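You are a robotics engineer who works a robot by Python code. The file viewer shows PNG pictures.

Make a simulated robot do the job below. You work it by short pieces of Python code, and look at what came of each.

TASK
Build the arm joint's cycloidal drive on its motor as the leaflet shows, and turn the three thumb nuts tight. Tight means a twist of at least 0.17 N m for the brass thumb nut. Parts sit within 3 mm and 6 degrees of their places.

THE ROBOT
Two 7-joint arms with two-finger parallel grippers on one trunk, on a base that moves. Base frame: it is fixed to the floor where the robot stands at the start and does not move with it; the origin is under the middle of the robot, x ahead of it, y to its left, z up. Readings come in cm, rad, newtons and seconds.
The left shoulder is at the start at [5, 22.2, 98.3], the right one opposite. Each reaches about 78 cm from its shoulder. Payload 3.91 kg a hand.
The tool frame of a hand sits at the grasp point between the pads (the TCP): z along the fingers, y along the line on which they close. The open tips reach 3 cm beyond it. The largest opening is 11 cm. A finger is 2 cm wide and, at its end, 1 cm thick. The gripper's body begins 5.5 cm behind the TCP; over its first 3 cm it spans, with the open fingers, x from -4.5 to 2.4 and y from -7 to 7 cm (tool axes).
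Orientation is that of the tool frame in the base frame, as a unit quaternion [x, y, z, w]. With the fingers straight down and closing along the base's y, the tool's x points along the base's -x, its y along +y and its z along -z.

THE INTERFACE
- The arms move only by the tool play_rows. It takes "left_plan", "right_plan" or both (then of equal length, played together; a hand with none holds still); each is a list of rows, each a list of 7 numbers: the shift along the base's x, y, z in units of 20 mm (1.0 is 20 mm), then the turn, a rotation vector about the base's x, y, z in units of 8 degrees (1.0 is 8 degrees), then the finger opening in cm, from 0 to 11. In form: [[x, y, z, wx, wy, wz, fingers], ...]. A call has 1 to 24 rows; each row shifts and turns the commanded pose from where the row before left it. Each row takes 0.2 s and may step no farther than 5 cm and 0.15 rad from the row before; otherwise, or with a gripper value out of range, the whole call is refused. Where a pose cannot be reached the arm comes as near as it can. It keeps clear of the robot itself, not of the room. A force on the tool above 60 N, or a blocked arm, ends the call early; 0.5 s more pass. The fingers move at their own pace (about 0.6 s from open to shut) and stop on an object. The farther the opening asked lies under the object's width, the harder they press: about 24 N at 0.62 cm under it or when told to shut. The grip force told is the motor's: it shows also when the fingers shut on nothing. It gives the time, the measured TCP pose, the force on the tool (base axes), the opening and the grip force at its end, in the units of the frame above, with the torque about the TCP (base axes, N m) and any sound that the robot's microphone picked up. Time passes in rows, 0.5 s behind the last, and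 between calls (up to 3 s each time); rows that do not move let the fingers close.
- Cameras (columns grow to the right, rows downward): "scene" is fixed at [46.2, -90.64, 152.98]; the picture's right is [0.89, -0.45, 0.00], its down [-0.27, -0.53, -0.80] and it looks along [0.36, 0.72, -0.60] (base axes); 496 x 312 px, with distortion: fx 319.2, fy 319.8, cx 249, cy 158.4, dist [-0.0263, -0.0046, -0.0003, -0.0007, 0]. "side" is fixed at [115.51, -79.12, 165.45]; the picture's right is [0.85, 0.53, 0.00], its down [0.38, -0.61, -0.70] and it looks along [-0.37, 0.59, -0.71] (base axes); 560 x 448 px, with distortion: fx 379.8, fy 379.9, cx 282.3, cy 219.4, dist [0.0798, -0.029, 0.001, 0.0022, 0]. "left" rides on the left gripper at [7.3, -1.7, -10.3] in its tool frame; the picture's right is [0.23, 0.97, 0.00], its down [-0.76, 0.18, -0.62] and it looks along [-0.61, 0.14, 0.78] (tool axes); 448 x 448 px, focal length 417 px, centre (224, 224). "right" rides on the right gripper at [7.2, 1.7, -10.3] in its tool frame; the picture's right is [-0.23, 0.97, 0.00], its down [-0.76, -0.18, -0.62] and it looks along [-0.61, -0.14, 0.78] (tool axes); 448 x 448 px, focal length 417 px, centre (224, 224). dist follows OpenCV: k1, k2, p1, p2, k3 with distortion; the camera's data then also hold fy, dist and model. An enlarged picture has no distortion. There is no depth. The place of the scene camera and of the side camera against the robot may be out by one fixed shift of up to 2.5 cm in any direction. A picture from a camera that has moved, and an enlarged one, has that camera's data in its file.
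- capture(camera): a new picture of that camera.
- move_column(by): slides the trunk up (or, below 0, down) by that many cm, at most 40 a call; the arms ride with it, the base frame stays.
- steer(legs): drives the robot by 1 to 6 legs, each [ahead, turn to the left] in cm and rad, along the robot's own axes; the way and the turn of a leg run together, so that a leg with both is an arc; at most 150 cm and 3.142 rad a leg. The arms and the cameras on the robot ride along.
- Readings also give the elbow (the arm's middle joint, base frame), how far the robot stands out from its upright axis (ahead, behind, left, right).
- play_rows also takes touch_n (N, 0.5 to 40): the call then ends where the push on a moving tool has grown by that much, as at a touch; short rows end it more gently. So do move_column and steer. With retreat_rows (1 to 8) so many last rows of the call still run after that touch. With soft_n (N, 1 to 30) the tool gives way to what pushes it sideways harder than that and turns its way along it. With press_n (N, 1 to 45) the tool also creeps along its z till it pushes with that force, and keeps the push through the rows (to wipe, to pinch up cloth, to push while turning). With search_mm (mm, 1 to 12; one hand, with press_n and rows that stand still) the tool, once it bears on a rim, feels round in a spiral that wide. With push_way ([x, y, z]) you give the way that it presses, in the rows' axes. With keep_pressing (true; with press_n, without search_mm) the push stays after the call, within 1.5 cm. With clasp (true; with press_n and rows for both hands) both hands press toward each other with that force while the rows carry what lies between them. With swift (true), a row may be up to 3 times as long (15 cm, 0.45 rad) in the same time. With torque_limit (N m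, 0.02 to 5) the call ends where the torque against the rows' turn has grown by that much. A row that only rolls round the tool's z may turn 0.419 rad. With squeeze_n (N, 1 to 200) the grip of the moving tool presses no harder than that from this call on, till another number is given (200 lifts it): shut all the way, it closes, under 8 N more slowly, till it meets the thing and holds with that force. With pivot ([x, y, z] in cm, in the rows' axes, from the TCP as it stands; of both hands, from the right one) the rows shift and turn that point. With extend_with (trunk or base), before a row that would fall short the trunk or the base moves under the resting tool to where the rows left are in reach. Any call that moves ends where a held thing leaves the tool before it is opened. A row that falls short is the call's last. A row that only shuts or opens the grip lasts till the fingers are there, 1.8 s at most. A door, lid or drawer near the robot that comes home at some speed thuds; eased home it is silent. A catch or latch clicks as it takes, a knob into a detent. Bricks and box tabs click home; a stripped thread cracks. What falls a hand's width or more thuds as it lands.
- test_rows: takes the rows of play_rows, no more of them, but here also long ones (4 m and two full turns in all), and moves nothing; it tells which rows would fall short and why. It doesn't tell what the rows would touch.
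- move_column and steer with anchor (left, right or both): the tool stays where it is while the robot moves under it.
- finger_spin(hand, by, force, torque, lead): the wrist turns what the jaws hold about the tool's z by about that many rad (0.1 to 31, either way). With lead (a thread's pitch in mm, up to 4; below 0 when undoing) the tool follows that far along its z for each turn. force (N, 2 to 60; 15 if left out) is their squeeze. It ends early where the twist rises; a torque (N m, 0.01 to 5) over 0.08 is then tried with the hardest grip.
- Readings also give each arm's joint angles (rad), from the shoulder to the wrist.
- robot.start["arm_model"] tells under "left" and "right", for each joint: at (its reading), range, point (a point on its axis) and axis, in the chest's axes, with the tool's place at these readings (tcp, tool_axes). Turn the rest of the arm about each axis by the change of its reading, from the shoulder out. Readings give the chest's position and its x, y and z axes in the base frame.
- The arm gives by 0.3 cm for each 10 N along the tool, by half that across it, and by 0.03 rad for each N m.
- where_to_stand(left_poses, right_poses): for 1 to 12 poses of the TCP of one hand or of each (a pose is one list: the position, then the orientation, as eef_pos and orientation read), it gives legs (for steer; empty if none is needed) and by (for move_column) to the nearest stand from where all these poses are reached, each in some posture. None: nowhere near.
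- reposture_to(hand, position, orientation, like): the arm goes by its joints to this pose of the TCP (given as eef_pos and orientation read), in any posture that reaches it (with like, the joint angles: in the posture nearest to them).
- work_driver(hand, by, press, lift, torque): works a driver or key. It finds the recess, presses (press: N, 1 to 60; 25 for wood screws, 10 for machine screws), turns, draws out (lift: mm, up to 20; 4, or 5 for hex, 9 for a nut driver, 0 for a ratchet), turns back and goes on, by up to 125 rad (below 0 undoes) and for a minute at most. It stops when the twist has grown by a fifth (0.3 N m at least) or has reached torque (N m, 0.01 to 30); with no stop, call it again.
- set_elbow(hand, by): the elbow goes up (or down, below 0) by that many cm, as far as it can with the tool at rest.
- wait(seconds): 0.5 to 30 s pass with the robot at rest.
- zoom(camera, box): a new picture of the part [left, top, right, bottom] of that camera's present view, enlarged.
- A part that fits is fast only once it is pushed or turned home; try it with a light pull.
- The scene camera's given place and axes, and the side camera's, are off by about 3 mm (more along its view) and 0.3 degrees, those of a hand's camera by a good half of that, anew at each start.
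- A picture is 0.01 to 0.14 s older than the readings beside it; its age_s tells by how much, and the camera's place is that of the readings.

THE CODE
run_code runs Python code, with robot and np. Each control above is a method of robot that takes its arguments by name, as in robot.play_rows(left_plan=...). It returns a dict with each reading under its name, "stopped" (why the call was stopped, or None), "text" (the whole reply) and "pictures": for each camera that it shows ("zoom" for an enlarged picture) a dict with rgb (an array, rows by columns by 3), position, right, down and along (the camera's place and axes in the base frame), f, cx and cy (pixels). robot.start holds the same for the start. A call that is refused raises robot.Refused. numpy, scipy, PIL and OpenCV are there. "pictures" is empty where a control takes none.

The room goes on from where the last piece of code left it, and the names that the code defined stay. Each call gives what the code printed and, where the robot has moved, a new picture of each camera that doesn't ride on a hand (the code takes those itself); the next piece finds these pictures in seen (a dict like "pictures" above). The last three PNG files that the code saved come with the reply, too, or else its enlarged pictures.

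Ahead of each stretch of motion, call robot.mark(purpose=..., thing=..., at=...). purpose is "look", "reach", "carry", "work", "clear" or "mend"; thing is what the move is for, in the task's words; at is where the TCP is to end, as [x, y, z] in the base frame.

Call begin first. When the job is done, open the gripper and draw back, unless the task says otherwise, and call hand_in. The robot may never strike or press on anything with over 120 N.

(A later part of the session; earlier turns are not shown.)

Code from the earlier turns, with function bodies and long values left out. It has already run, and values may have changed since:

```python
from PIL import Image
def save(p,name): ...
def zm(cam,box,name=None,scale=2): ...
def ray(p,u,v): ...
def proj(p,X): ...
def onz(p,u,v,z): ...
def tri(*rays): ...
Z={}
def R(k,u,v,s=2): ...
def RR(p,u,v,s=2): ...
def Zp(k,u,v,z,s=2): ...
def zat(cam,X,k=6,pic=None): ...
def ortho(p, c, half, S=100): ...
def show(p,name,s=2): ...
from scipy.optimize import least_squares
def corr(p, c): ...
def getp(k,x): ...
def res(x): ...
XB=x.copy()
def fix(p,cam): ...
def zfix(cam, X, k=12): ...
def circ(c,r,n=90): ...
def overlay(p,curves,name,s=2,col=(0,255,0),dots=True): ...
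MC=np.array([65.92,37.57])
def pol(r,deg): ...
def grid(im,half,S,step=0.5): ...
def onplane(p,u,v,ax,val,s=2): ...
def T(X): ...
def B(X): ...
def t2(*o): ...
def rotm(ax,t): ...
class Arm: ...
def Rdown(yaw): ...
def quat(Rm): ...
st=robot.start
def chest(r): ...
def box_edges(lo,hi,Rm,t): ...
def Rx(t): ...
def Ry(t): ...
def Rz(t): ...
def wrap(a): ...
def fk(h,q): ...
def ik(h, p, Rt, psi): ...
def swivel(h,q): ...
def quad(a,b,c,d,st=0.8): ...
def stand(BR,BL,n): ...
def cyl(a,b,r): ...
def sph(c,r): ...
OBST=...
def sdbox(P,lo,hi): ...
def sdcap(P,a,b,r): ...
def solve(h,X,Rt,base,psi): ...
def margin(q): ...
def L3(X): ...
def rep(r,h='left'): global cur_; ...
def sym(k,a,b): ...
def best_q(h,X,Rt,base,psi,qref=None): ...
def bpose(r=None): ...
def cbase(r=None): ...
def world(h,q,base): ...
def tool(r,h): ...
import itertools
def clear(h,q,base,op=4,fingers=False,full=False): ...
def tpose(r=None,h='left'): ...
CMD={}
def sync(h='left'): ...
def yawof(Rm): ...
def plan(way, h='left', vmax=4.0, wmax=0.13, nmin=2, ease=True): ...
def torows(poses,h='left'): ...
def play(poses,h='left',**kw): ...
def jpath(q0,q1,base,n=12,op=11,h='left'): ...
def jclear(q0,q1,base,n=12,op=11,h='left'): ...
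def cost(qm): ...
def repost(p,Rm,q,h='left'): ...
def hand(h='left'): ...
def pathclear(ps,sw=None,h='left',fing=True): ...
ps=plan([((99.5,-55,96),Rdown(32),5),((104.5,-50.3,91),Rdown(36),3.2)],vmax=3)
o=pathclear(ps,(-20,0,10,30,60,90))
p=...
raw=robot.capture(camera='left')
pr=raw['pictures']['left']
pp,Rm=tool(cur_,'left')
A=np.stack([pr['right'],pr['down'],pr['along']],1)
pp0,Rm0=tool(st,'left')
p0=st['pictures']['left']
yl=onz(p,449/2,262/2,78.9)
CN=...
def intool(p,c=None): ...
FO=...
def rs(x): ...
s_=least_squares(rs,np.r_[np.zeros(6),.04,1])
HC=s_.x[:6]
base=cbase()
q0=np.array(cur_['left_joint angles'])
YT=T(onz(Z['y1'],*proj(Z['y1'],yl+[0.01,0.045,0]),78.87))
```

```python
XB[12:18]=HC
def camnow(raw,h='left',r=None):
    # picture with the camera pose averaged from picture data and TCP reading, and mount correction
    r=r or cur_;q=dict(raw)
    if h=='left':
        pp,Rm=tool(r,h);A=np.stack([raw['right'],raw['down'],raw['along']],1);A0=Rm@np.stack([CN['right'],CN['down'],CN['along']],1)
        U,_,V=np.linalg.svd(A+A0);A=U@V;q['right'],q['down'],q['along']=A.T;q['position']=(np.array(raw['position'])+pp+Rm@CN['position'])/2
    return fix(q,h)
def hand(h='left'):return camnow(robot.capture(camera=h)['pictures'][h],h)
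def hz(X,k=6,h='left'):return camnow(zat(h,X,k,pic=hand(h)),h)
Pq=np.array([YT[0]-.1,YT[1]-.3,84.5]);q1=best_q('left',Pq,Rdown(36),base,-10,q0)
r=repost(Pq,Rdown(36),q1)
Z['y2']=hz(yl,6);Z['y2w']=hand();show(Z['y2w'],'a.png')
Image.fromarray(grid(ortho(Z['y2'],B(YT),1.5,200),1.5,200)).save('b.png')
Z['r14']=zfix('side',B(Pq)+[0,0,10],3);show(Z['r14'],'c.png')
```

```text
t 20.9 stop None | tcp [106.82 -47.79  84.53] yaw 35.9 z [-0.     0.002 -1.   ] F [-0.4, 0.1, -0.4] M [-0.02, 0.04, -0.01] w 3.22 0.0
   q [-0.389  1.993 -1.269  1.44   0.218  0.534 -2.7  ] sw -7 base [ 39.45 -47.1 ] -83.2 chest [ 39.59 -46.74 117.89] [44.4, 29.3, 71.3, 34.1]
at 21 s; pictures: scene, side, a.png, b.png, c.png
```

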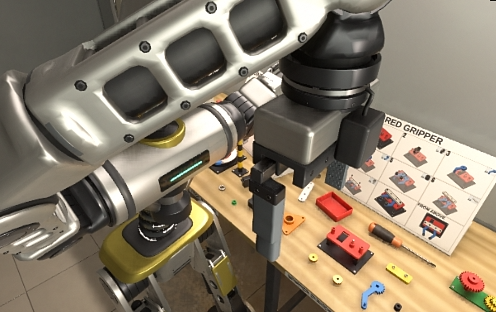

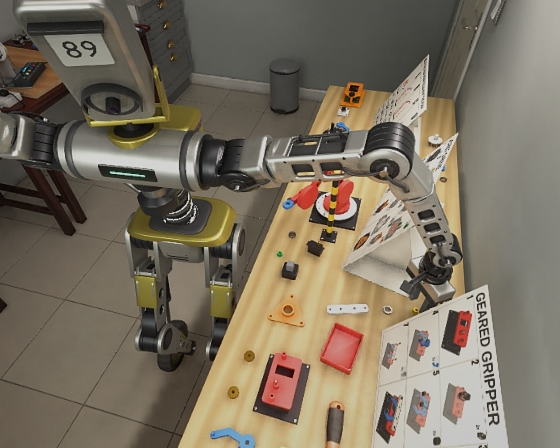

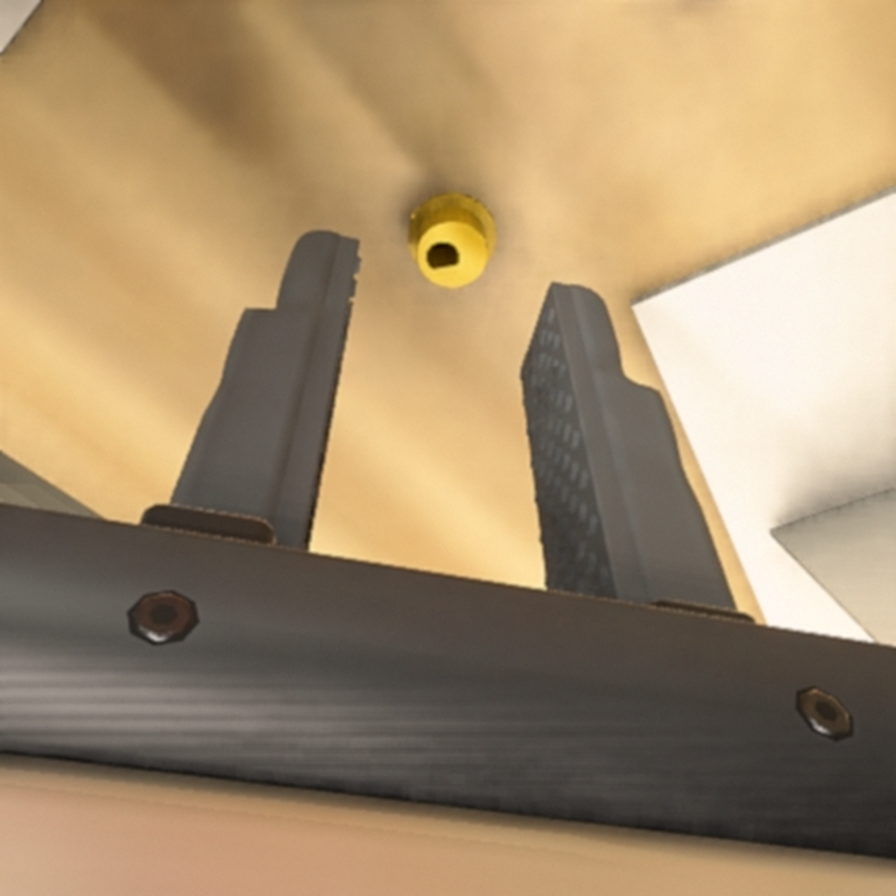

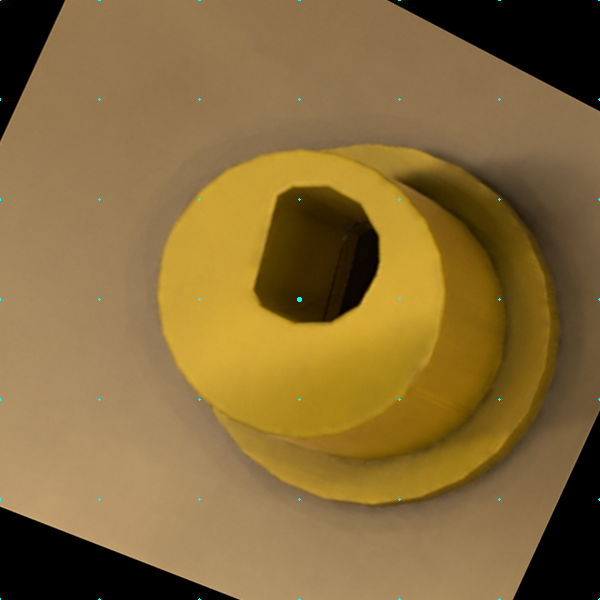

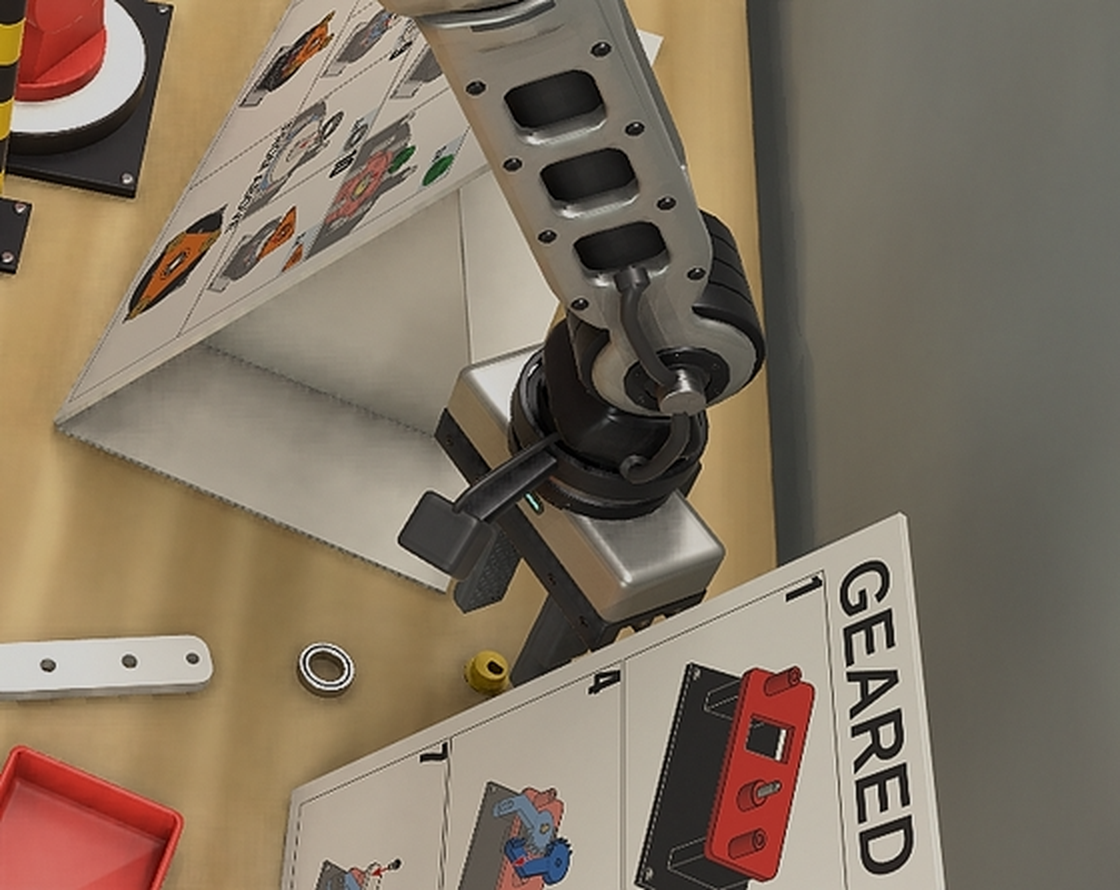

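```python
YT=T(B(YT)+[0.025,-0.005,0]);pm,_=tpose();err=pm-CMD['left'][0];print(err)
G=np.array([YT[0]-err[0]*.7,YT[1]-err[1]*.7,81.35]);Rg=Rdown(36)
ps=plan([((G[0],G[1],83),Rg,2.8),(G,Rg,2.7)],vmax=1.0)
pathclear(ps,fing=False)
ps+=[(G-[0,0,.08*i],Rg,2.7) for i in range(1,11)]
r=play(ps,touch_n=2.5)
Z['y3']=hz(B(YT),4);show(Z['y3'],'a.png')
```

```text
[ 0.147 -0.007  0.03 ]
{-7: (1.7, 'fore:J', 0.29)}
t 24.5 stop stopped in row 14 (left hand): the force on the tool changed by as much as was asked; the commanded pose now lies on the row's line, as far along as the tool got | tcp [106.74 -47.49  80.94] yaw 35.9 z [-0.     0.002 -1.   ] F [0.4, 0.4, -0.7] M [-0.05, -0.05, 0.01] w 2.8 0.0
   q [-0.424  1.892 -1.206  1.374  0.162  0.494 -2.665] sw -5 base [ 39.45 -47.1 ] -83.2 chest [ 39.59 -46.74 117.88] [44.4, 29.3, 71.3, 34.1]
    ["left joints allow a turn about the tool's z of: [0.873, -6.109]", "stopped in row 14 (left hand): the force on the tool changed by as much as was asked; the commanded pose now lies on the row's line, as far along as the tool got"]
at 24 s; pictures: scene, side, a.png
```

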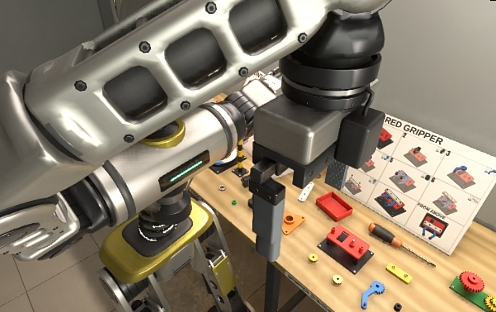

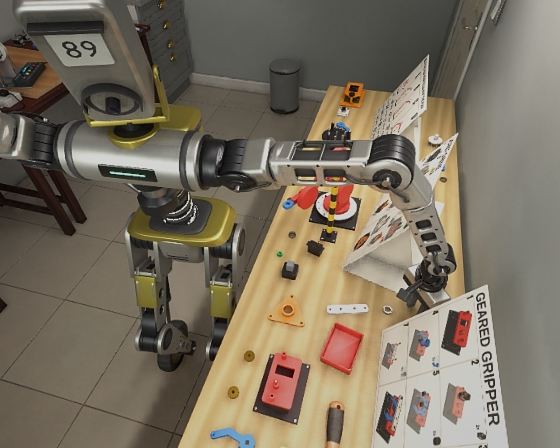

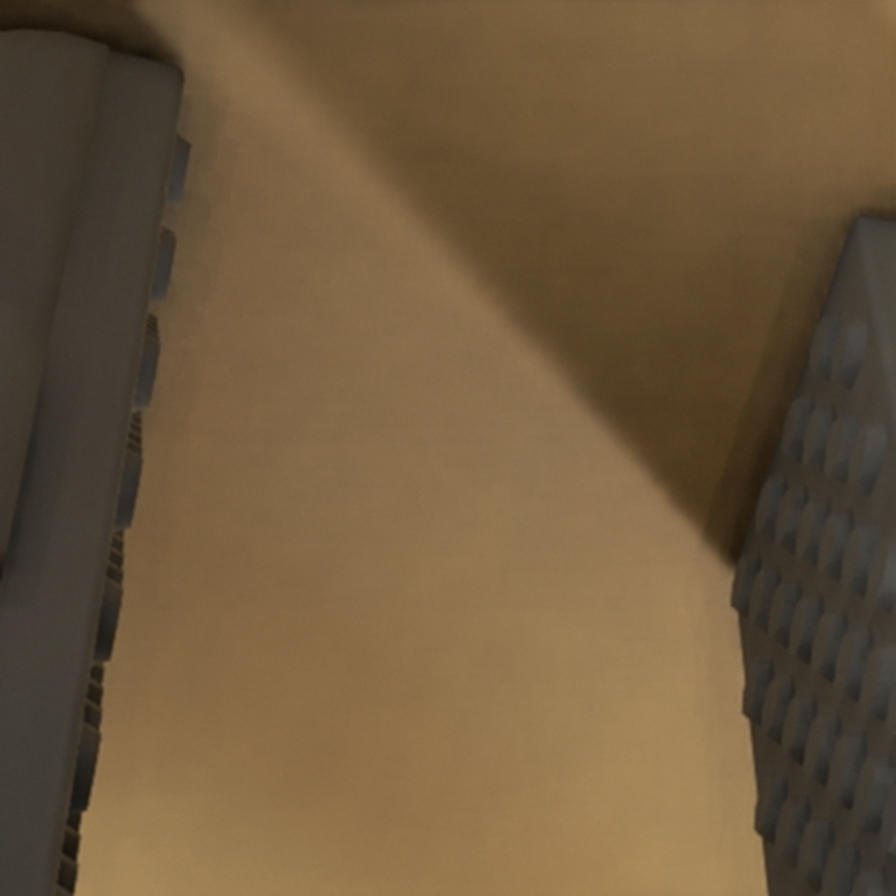

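```python
print(r['text'])
p=hand();show(p,'a.png')
Z['r14']=zfix('side',B(YT),5);show(Z['r14'],'b.png')
Z['r15']=zfix('scene',B(YT),5);show(Z['r15'],'c.png')
```

```text
clock: 24.5
left_eef_pos: [115.75, -15.82, 80.94]
left_orientation: [-0.439, 0.899, 0.001, 0.0]
left_force: [0.4, 0.4, -0.7]
left_moment: [-0.05, -0.05, 0.01]
left_gripper_width: 2.8
left_finger_force: 0.0
left_joint angles: [-0.424, 1.892, -1.206, 1.374, 0.162, 0.494, -2.665]
left_elbow: [101.61, -21.9, 124.53]
right_eef_pos: [60.16, -73.18, 134.11]
right_orientation: [0.552, 0.834, 0.0, 0.0]
right_force: [-0.5, 0.7, -0.3]
right_moment: [0.0, 0.0, -0.02]
right_gripper_width: 11.0
right_finger_force: 0.1
right_joint angles: [2.421, 0.244, -1.672, 1.11, -0.841, 2.012, -2.15]
right_elbow: [35.19, -67.28, 139.77]
left joints allow a turn about the tool's z of: [0.873, -6.109]
trunk travel left (down, up): [-42.0, 6.3]
robot x, y, heading: [51.02, -34.22, -1.17]
stands out: [44.4, 29.3, 71.3, 34.1]
chest position: [51.06, -33.84, 117.88]
chest axes: [[0.391, -0.9204, 0.0], [0.9204, 0.391, 0.0], [0.0, 0.0, 1.0]]
stops so far: 1
stopped in row 14 (left hand): the force on the tool changed by as much as was asked; the commanded pose now lies on the row's line, as far along as the tool got
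at 24 s; pictures: a.png, b.png, c.png
```

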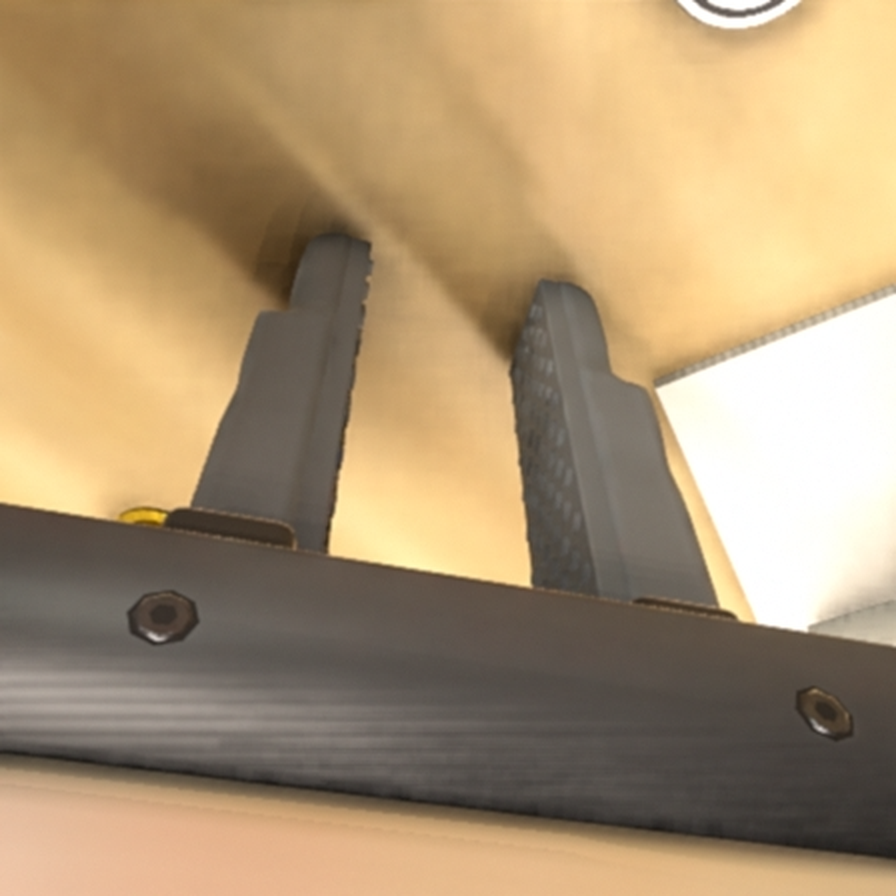

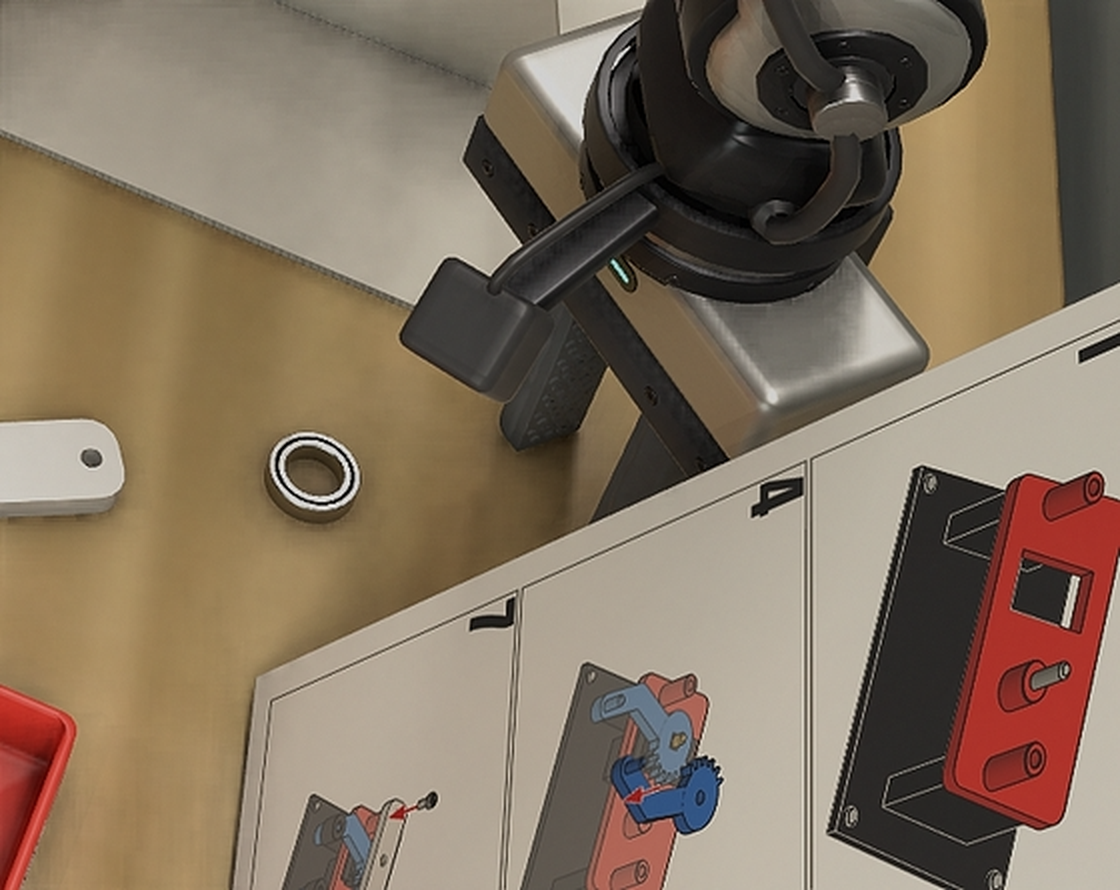

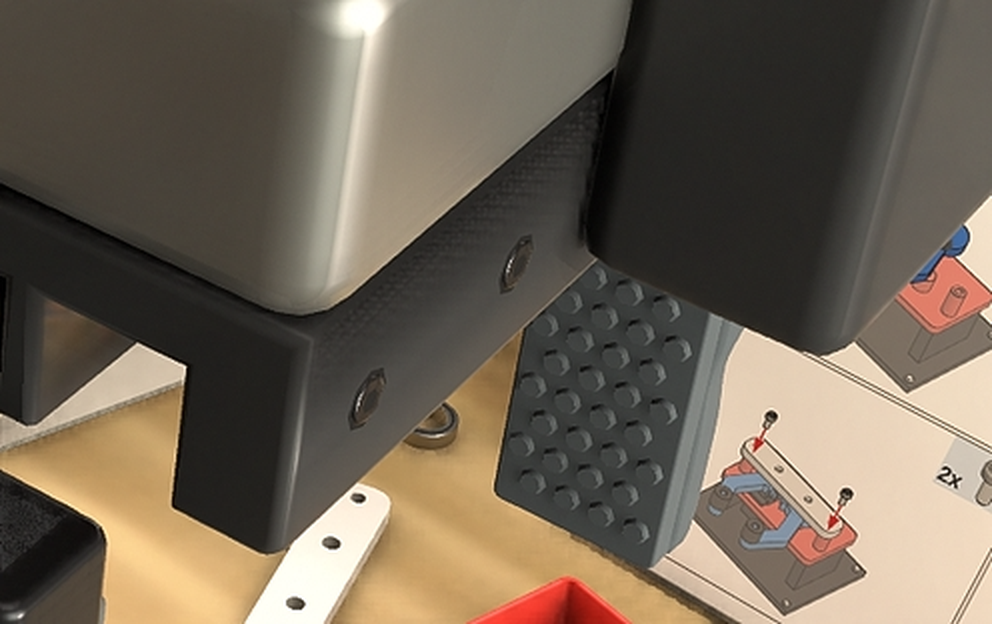

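```python
Xc=onz(p,143/2,520/2,78.3);print(T(Xc))
q_=hz(Xc,6);show(q_,'a.png')
print(np.array(torows(ps[1:8]))[1:])
print([ (a[0].round(2),round(a[2],2)) for a in ps])
```

```text
[114.683 -47.949  78.3  ]
[[-0.008  0.035 -0.356  0.     0.     0.     2.796]
 [ 0.     0.    -0.359  0.     0.     0.     2.753]
 [ 0.     0.    -0.29   0.     0.     0.     2.718]
 [ 0.     0.    -0.146  0.     0.     0.     2.7  ]
 [ 0.     0.    -0.04   0.     0.     0.     2.7  ]
 [ 0.     0.    -0.04   0.     0.     0.     2.7  ]]
[(array([106.68, -47.7 ,  84.22]), 3.12), (array([106.69, -47.56,  83.65]), 2.97), (array([106.69, -47.49,  82.94]), 2.8), (array([106.69, -47.49,  82.22]), 2.75), (array([106.69, -47.49,  81.64]), 2.72), (array([106.69, -47.49,  81.35]), 2.7), (array([106.69, -47.49,  81.27]), 2.7), (array([106.69, -47.49,  81.19]), 2.7), (array([106.69, -47.49,  81.11]), 2.7), (array([106.69, -47.49,  81.03]), 2.7), (array([106.69, -47.49,  80.95]), 2.7), (array([106.69, -47.49,  80.87]), 2.7), (array([106.69, -47.49,  80.79]), 2.7), (array([106.69, -47.49,  80.71]), 2.7), (array([106.69, -47.49,  80.63]), 2.7), (array([106.69, -47.49,  80.55]), 2.7)]
at 24 s; pictures: a.png
```

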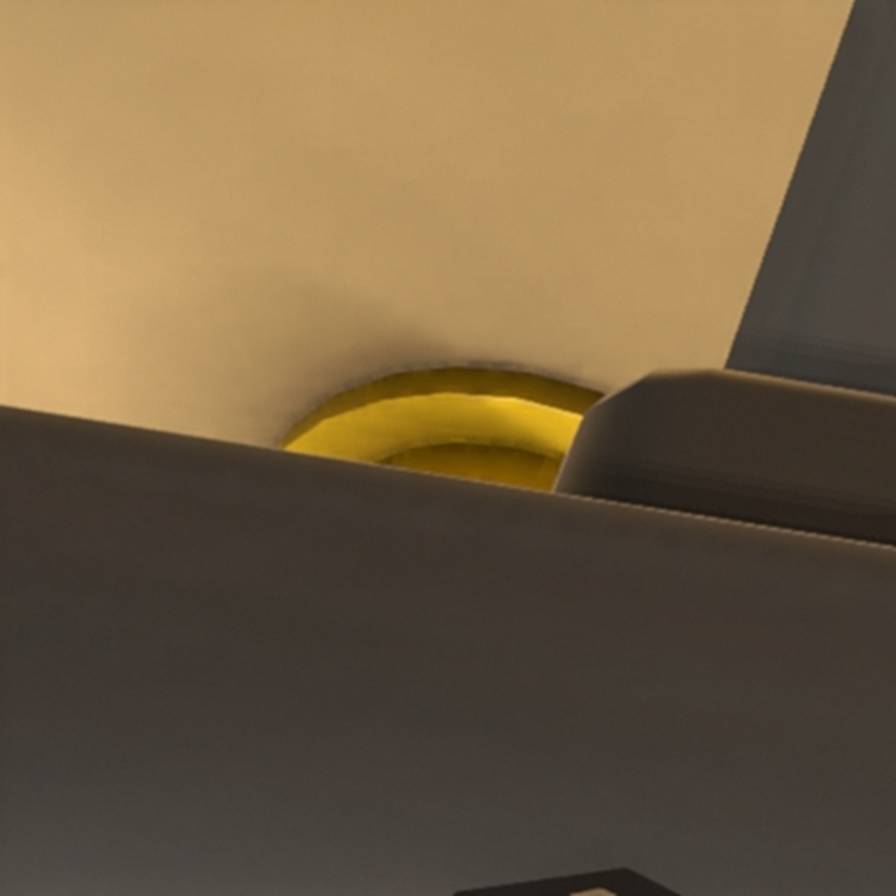

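```python
print('J foot',T(onz(p,655/2,385/2,78.2)))
Z['w1']=fix(zm('side',[470,0,530,48]),'side');show(Z['w1'],'a.png')
Z['w2']=fix(zm('scene',[150,0,233,52]),'scene');show(Z['w2'],'b.png')
Z['w0']=Z['r3'];show(Z['r4'],'c.png',1)
print('switch',T(tri(R('r4',886,141),R('r3',395,35))[0]),tri(R('r4',886,141),R('r3',395,35))[1])
print('handle',T(tri(R('r4',818,150),R('r3',339,60))[0]),tri(R('r4',818,150),R('r3',339,60))[1])
```

```text
J foot [104.675 -43.757  78.2  ]
switch [121.277  56.713 114.513] [0.16412980944472944, 0.1641298094447775]
handle [120.676  89.592 102.102] [0.08597399725990115, 0.08597399725987598]
at 24 s; pictures: a.png, b.png, c.png
```

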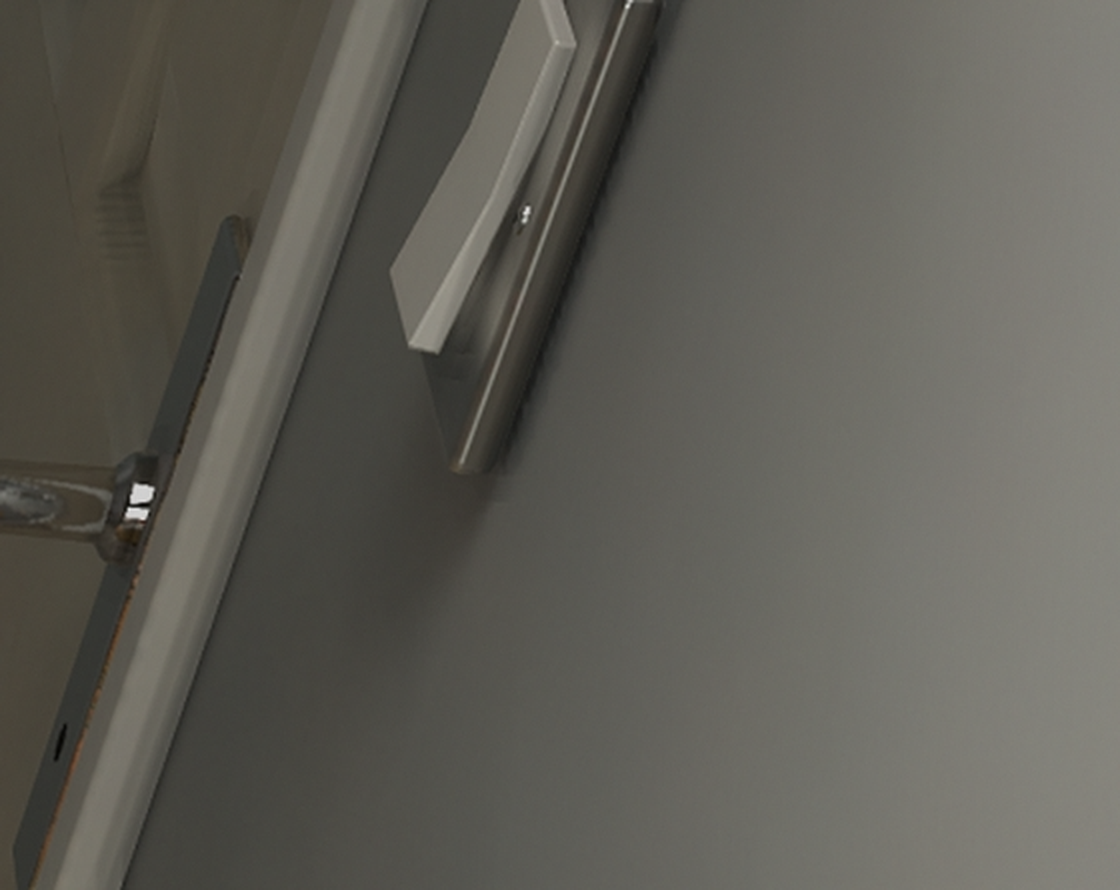

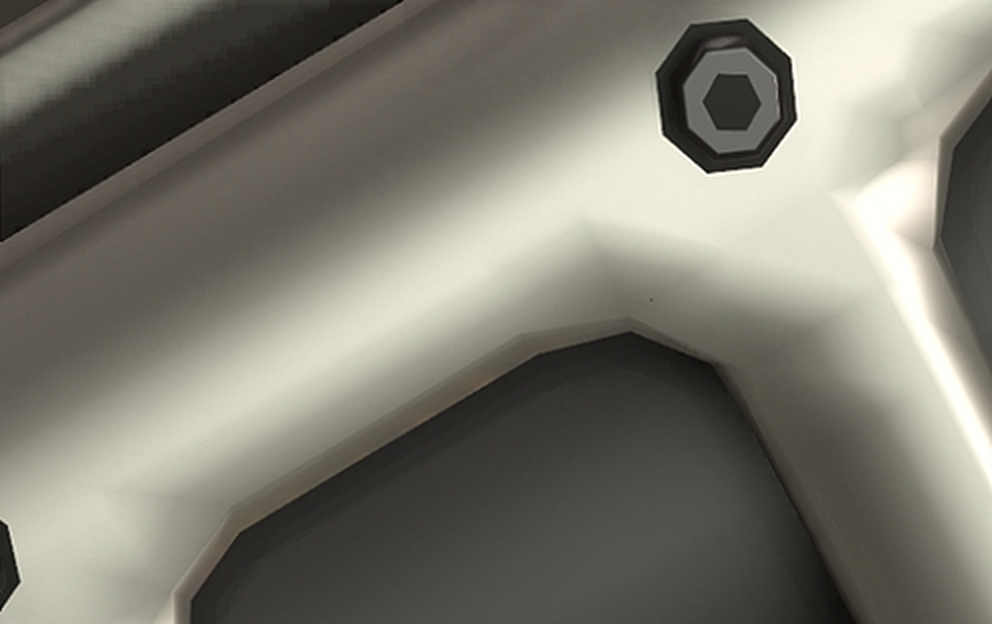

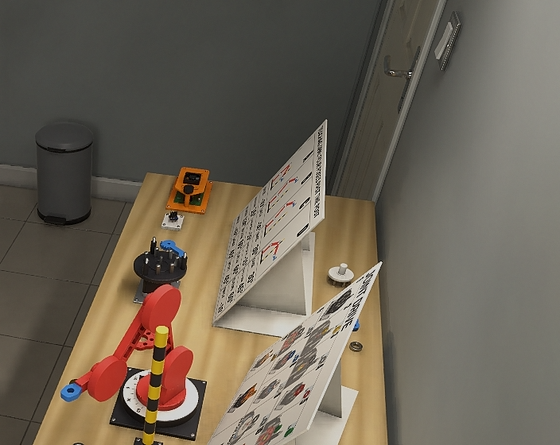

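```python
WALL=121.3
OBST['G']=stand((98.9,-97.8,78),(98.9,-55.7,78),(1,0,0));OBST['J']=OBST['J']+[0,.1,0]
OP=np.vstack(list(OBST.values()));OL=np.concatenate([[k]*len(v) for k,v in OBST.items()])
def Rtilt(yaw,t):
    # t>0: wrist leans toward the camera side (fingers point along the look direction)
    return Rdown(yaw)@Ry(np.radians(-t))
print(Rtilt(0,10)[:,2])
Y2=np.array([115.7,-47.7,78.9]);Rg=Rtilt(36,4)
CMD['left'][2]=2.8
ps=plan([((107.6,-47.7,83),Rdown(36),3.4),(Y2+[-.4,-.1,5.3],Rg,3.4)],vmax=2)
ps=[(a,b,3.4) for a,b,c in ps]
pathclear(ps,(-15,-5,5));pathclear([(Y2+[-.2,-.1,2.3],Rg,3.4)],(-15,-5,5));print(robot.test_rows(left_plan=torows(ps))['text'])
```

```text
[ 0.174  0.    -0.985]
{-15: (-1.1, 'cam:G', 0.13), -5: (-1.1, 'cam:G', 0.34), 5: (-1.1, 'cam:G', 0.57)}
{-15: (-0.1, 'cam:G', -0.01), -5: (-0.1, 'cam:G', 0.11), 5: (-0.1, 'cam:G', 0.43)}
every row is in reach
at 24 s; pictures: scene, side
```

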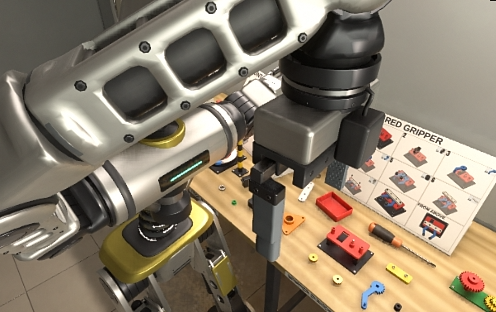

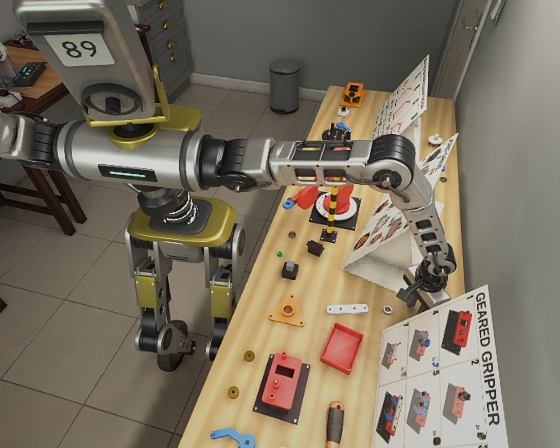

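```python
import inspect
def clear(h,q,base,op=4,fingers=False,full=False):
    f=fk(h,q);Rb=Rz(base[2]);c=np.array([base[0],base[1],base[3]])
    g={k:c+Rb@f[k] for k in 'SEWp'};Rt=Rb@f['R'];Rf=Rb@f['Rf'];sy=-1.8 if h=='left' else 1.8;hl=max(5.2,op/2+1.7)
    lo=np.min([g[k] for k in 'SEWp'],0)-16;hi=np.max([g[k] for k in 'SEWp'],0)+16
    m=np.all((OP>lo)&(OP<hi),1);P=OP[m];Lb=OL[m];o={}
    if len(P):
        Pt=(P-g['p'])@Rt;Pf=(P-g['W'])@Rf
        D=dict(upper=sdcap(P,g['S'],g['E'],5.3),fore0=sdcap(P,g['E'],g['W']+Rf[:,2]*21,4.8),fore=sdbox(Pf,(-3.5,-3.7,0),(3.5,3.7,22)),
          wrist=np.minimum(sdcap(P,g['W']-Rf[:,1]*1.5,g['W']+Rf[:,1]*1.5,3.8),sdcap(P,g['W']-Rf[:,1]*4.3,g['W']+Rf[:,1]*4.3,1.2)),neck=sdcap(P,g['W'],g['p']-Rt[:,2]*12,3.8),hand=np.minimum(sdbox(Pt,(-2.5,-hl,-10.5),(2.5,hl,-5.5)),sdbox(Pt,(-4.6,-1.8,-10.5),(0,1.8,-6.0))),
          cam=np.minimum(np.linalg.norm(Pt-[8.0,sy,-11.2],axis=1)-2.3,sdcap(Pt,np.array([3,sy*.4,-12]),np.array([8,sy,-11.5]),1.4)))
        if fingers:D['fing']=sdbox(Pt,(-1,-op/2-1.5,-5.5),(1,op/2+1.5,3))
        for k,v in D.items():i=v.argmin();o[k+':'+Lb[i]]=v[i]
    C=np.array(list(itertools.product((-2.5,2.5),(-hl,hl),(-10.5,-5.5)))+list(itertools.product((10,),(sy-2,sy+2),(-13,-9)))+list(itertools.product((-4.6,),(-1.8,1.8),(-10.5,-6))))@Rt.T+g['p']
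    o['hand:wall']=WALL-max(C[:,0].max(),g['W'][0]+4.0,(g['p']-Rt[:,2]*12)[0]+3.9)
    o['elbow:top']=g['E'][2]-5.5-77.9
    if full:return {k:round(float(v),1) for k,v in sorted(o.items(),key=lambda t:t[1])[:4]}
    k=min(o,key=o.get);return float(o[k]),k
for yaw in(14,18,22):
    Rg=Rtilt(yaw,4)
    ps=plan([((107.6,-47.5,83.2),Rdown(32),3.4),((111,-47.3,84.2),Rtilt(yaw+3,2),3.4),(Y2+[-.4,0,5.3],Rg,3.4)],vmax=2)
    ps=[(a,b,3.4) for a,b,c in ps]
    pathclear(ps,(-5,5,15));pathclear([(Y2+[-.2,-.1,2.3],Rg,3.4)],(-5,5,15,25));print(yaw,robot.test_rows(left_plan=torows(ps))['text'])
```

```text
{-5: (1.1, 'fing:J', 0.04), 5: (0.4, 'fore:J', 0.16), 15: (0.1, 'fore:J', 0.28)}
{-5: (1.3, 'hand:wall', 0.05), 5: (1.3, 'hand:wall', 0.16), 15: (1.3, 'hand:wall', 0.26), 25: (1.3, 'hand:wall', 0.36)}
14 every row is in reach
{-5: (1.0, 'fing:J', 0.12), 5: (0.4, 'fore:J', 0.24), 15: (0.1, 'fore:J', 0.35)}
{-5: (1.3, 'hand:wall', 0.13), 5: (1.3, 'hand:wall', 0.23), 15: (1.3, 'hand:wall', 0.34), 25: (1.3, 'hand:wall', 0.43)}
18 every row is in reach
{-5: (0.8, 'cam:G', 0.19), 5: (0.4, 'fore:J', 0.31), 15: (0.1, 'fore:J', 0.43)}
{-5: (0.9, 'cam:G', 0.16), 5: (0.9, 'cam:G', 0.31), 15: (0.9, 'cam:G', 0.41), 25: (0.9, 'cam:G', 0.5)}
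22 every row is in reach
at 24 s; pictures: scene, side
```

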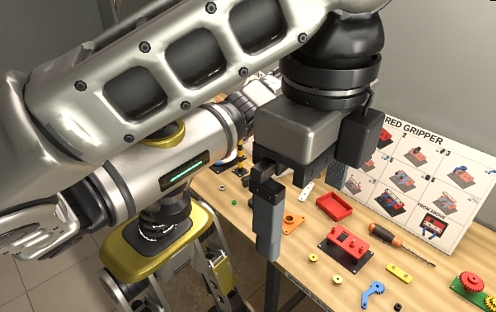

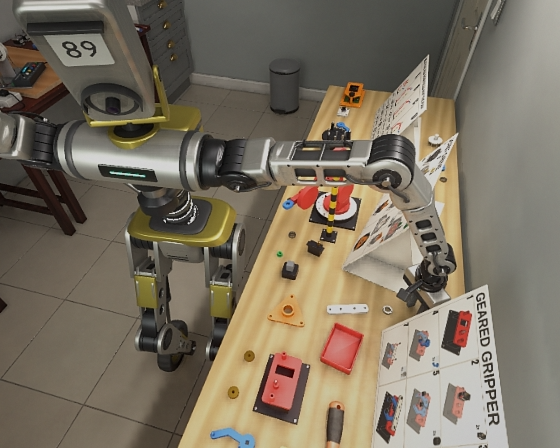

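```python
robot.mark(purpose='mend',thing='yellow cam',at=L3(B(Y2+[0,0,2.3])))
Rg=Rtilt(18,4)
ps=plan([((107.5,-47.9,83.2),Rdown(31),3.2),((111,-47.7,84.2),Rtilt(20,2),3.2),(Y2+[-.5,0,5.3],Rg,3.2)],vmax=2)
ps=[(a,b,3.2) for a,b,c in ps];pathclear(ps,(-5,5))
r=play(ps)
p=hand();show(p,'a.png')
Z['y4']=hz(B(Y2),6);Image.fromarray(grid(ortho(Z['y4'],B(Y2),1.5,200),1.5,200)).save('b.png')
```

```text
{-5: (1.2, 'fing:J', 0.12), 5: (0.6, 'fore:J', 0.24)}
t 26.4 stop None | tcp [115.12 -47.63  84.22] yaw 18.2 z [ 0.064  0.021 -0.998] F [0.3, 0.5, 0.8] M [-0.02, 0.0, 0.0] w 3.21 0.0
   q [-0.414  1.791 -1.131  0.969 -0.054  0.74  -2.812] sw 1 base [ 39.45 -47.1 ] -83.2 chest [ 39.6  -46.74 117.89] [44.4, 29.3, 79.2, 34.1]
    ["left joints allow a turn about the tool's z of: [0.175, -6.109]"]
at 26 s; pictures: scene, side, a.png, b.png
```

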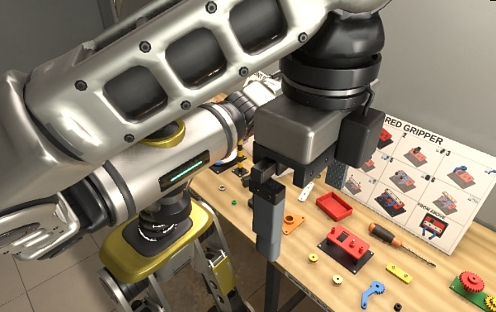

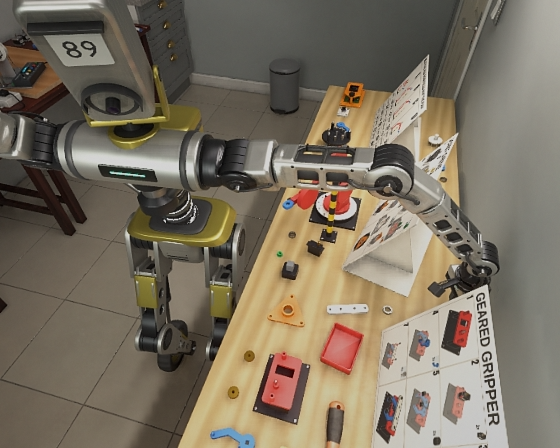

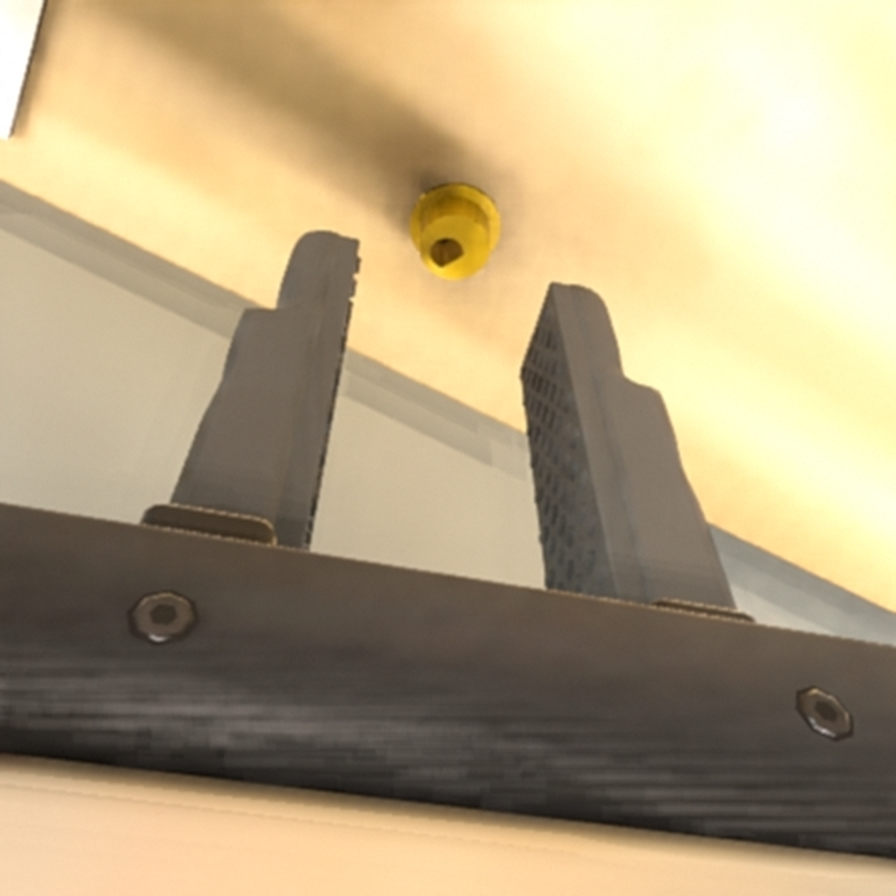

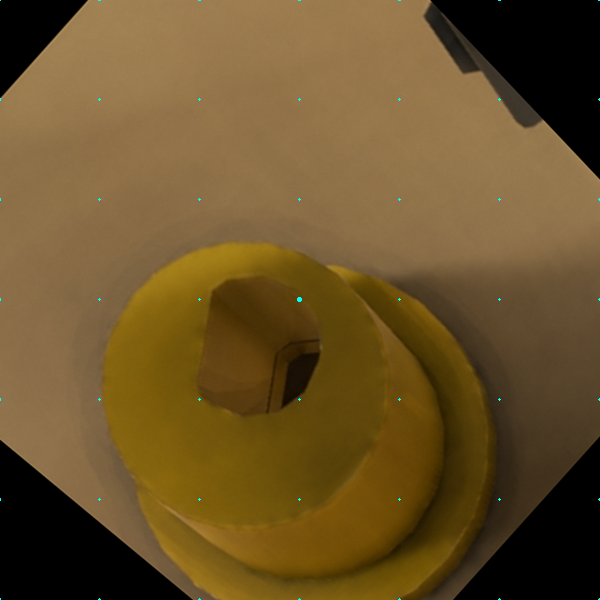

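```python
ZT=77.93
Y2=T(B(Y2)+[-0.42,0.27,0]);print(Y2)
G=np.array([Y2[0],Y2[1],ZT+.65])-2.67*Rg[:,2];print(G)
ps=plan([(G+[0,0,1.3],Rg,3.2),(G,Rg,3.2)],vmax=1.2);pathclear(ps)
r=play(ps)
pz=hz(B(Y2),3.5);show(pz,'a.png')
```

```text
[115.372 -47.324  78.9  ]
[115.195 -47.381  81.243]
{1: (1.5, 'cam:G', 0.18)}
t 27.7 stop None | tcp [115.14 -47.53  81.38] yaw 18.4 z [ 0.062  0.021 -0.998] F [0.9, 0.4, -0.2] M [-0.03, -0.04, 0.01] w 3.21 0.1
   q [-0.436  1.695 -1.04   0.897 -0.164  0.728 -2.763] sw 6 base [ 39.45 -47.1 ] -83.2 chest [ 39.59 -46.74 117.89] [44.4, 29.3, 79.2, 34.1]
    ["left joints allow a turn about the tool's z of: [0.175, -5.934]"]
at 28 s; pictures: scene, side, a.png
```

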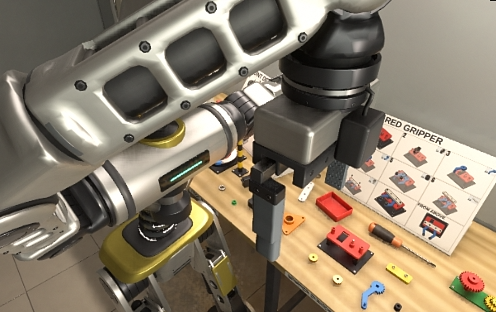

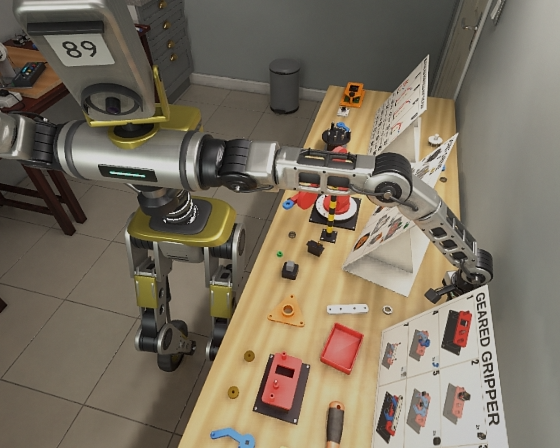

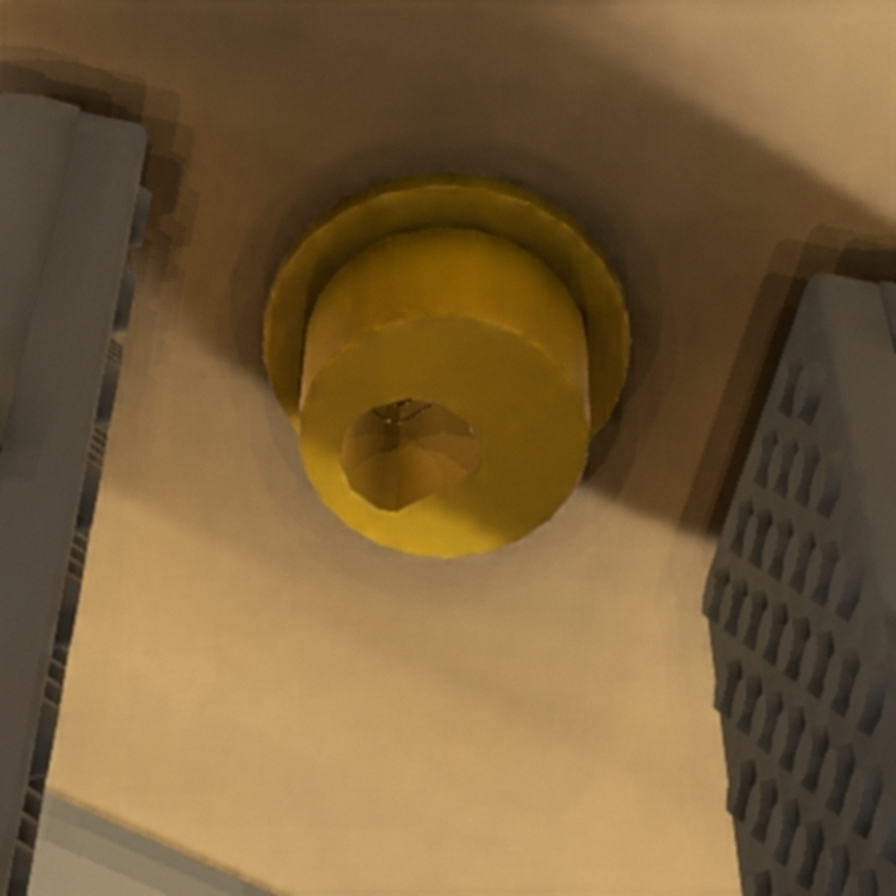

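```python
Z['y5']=pz
G2=CMD['left'][0]+[0,.1,-.1]
r=play([(G2,Rg,3.2),(G2,Rg,0)],squeeze_n=20)
Z['y6']=hz(B(Y2),5);show(Z['y6'],'a.png');R6=cur_
```

```text
t 29.0 stop None | tcp [115.1  -47.37  81.23] yaw 18.3 z [ 0.066  0.019 -0.998] F [-0.2, 0.0, -0.4] M [0.03, -0.01, 0.01] w 1.36 19.1
   q [-0.435  1.691 -1.045  0.894 -0.159  0.726 -2.768] sw 5 base [ 39.45 -47.1 ] -83.2 chest [ 39.59 -46.74 117.89] [44.4, 29.3, 79.2, 34.1]
    ["left joints allow a turn about the tool's z of: [0.175, -5.934]"]
at 29 s; pictures: scene, side, a.png
```

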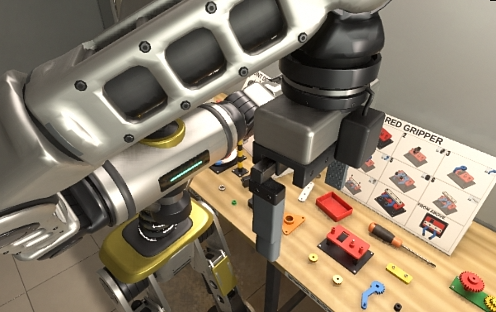

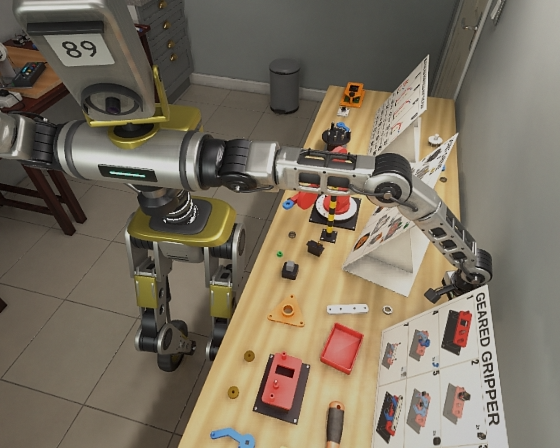

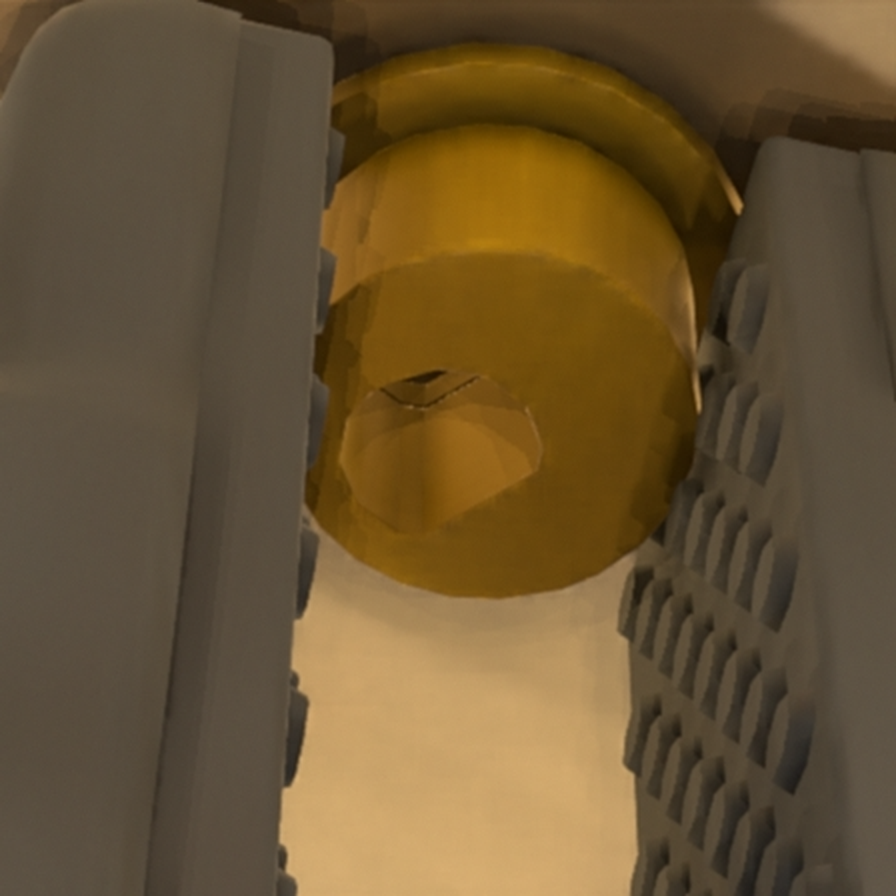

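```python
sh=np.array([*MC,86.78]);Image.fromarray(np.hstack([grid(ortho(Z[k],sh,.6,400),.6,400,.2) for k in('hl1','md','ms')])).save('a.png')
MT=T([*MC,0])[:2];print(MT)
b=bpose();Dv=95
bM=(b[0]-Dv*np.cos(b[2]),b[1]-Dv*np.sin(b[2]),b[2],117.9);print(bM)
for z in(88,109):
  for sw in(20,40,60,80):
    print(z,sw,[q.round(2) for q in solve('left',[*MT,z],Rdown(132),bM,np.radians(sw)) if q[5]>0])
CAR=np.array([MT[0]+Dv*np.cos(b[2]),MT[1]+Dv*np.sin(b[2]),109.5]);print(CAR)
way=[(CMD['left'][0]+[-.5,-.1,3],Rg,0),((110,-48.5,87),Rtilt(20,4),0),((102,-51,92),Rtilt(28,4),0),((92,-61,102),Rtilt(70,4),0),(CAR,Rtilt(132,4),0)]
ps=plan(way,wmax=.14);print(len(ps));pathclear(ps[:12],(0,10,20),fing=False);pathclear(ps[12:],(10,30,60));print(robot.test_rows(left_plan=torows(ps[:24]))['text'])
```

```text
[73.784 17.687]
(np.float64(28.258105925945692), np.float64(47.24340817267636), np.float64(-1.4527433388230813), 117.9)
88 20 [array([-0.75,  2.42, -0.22,  1.91, -0.9 ,  0.43,  0.78])]
88 40 [array([-0.69,  2.14, -0.05,  1.91, -1.3 ,  0.69,  1.02])]
88 60 [array([-0.75,  1.86,  0.21,  1.91, -1.54,  0.98,  1.08])]
88 80 [array([ 1.07,  1.48, -1.42,  1.91, -1.73,  1.26,  1.06])]
109 20 []
109 40 [array([-0.07,  2.43, -0.23,  1.92, -0.77,  1.09,  0.68])]
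109 60 [array([-0.  ,  2.15, -0.08,  1.92, -1.03,  1.32,  0.87])]
109 80 [array([-0.03,  1.87,  0.16,  1.92, -1.24,  1.58,  0.99])]
[ 84.973 -76.652 109.5  ]
20
{0: (1.2, 'hand:G', 0.03), 10: (1.2, 'hand:G', -1), 20: (1.2, 'hand:G', -1)}
{10: (27.3, 'hand:J', -1), 30: (18.3, 'fing:G', 0.01), 60: (18.3, 'fing:G', 0.05)}
every row is in reach
at 29 s; pictures: scene, side, a.png
```

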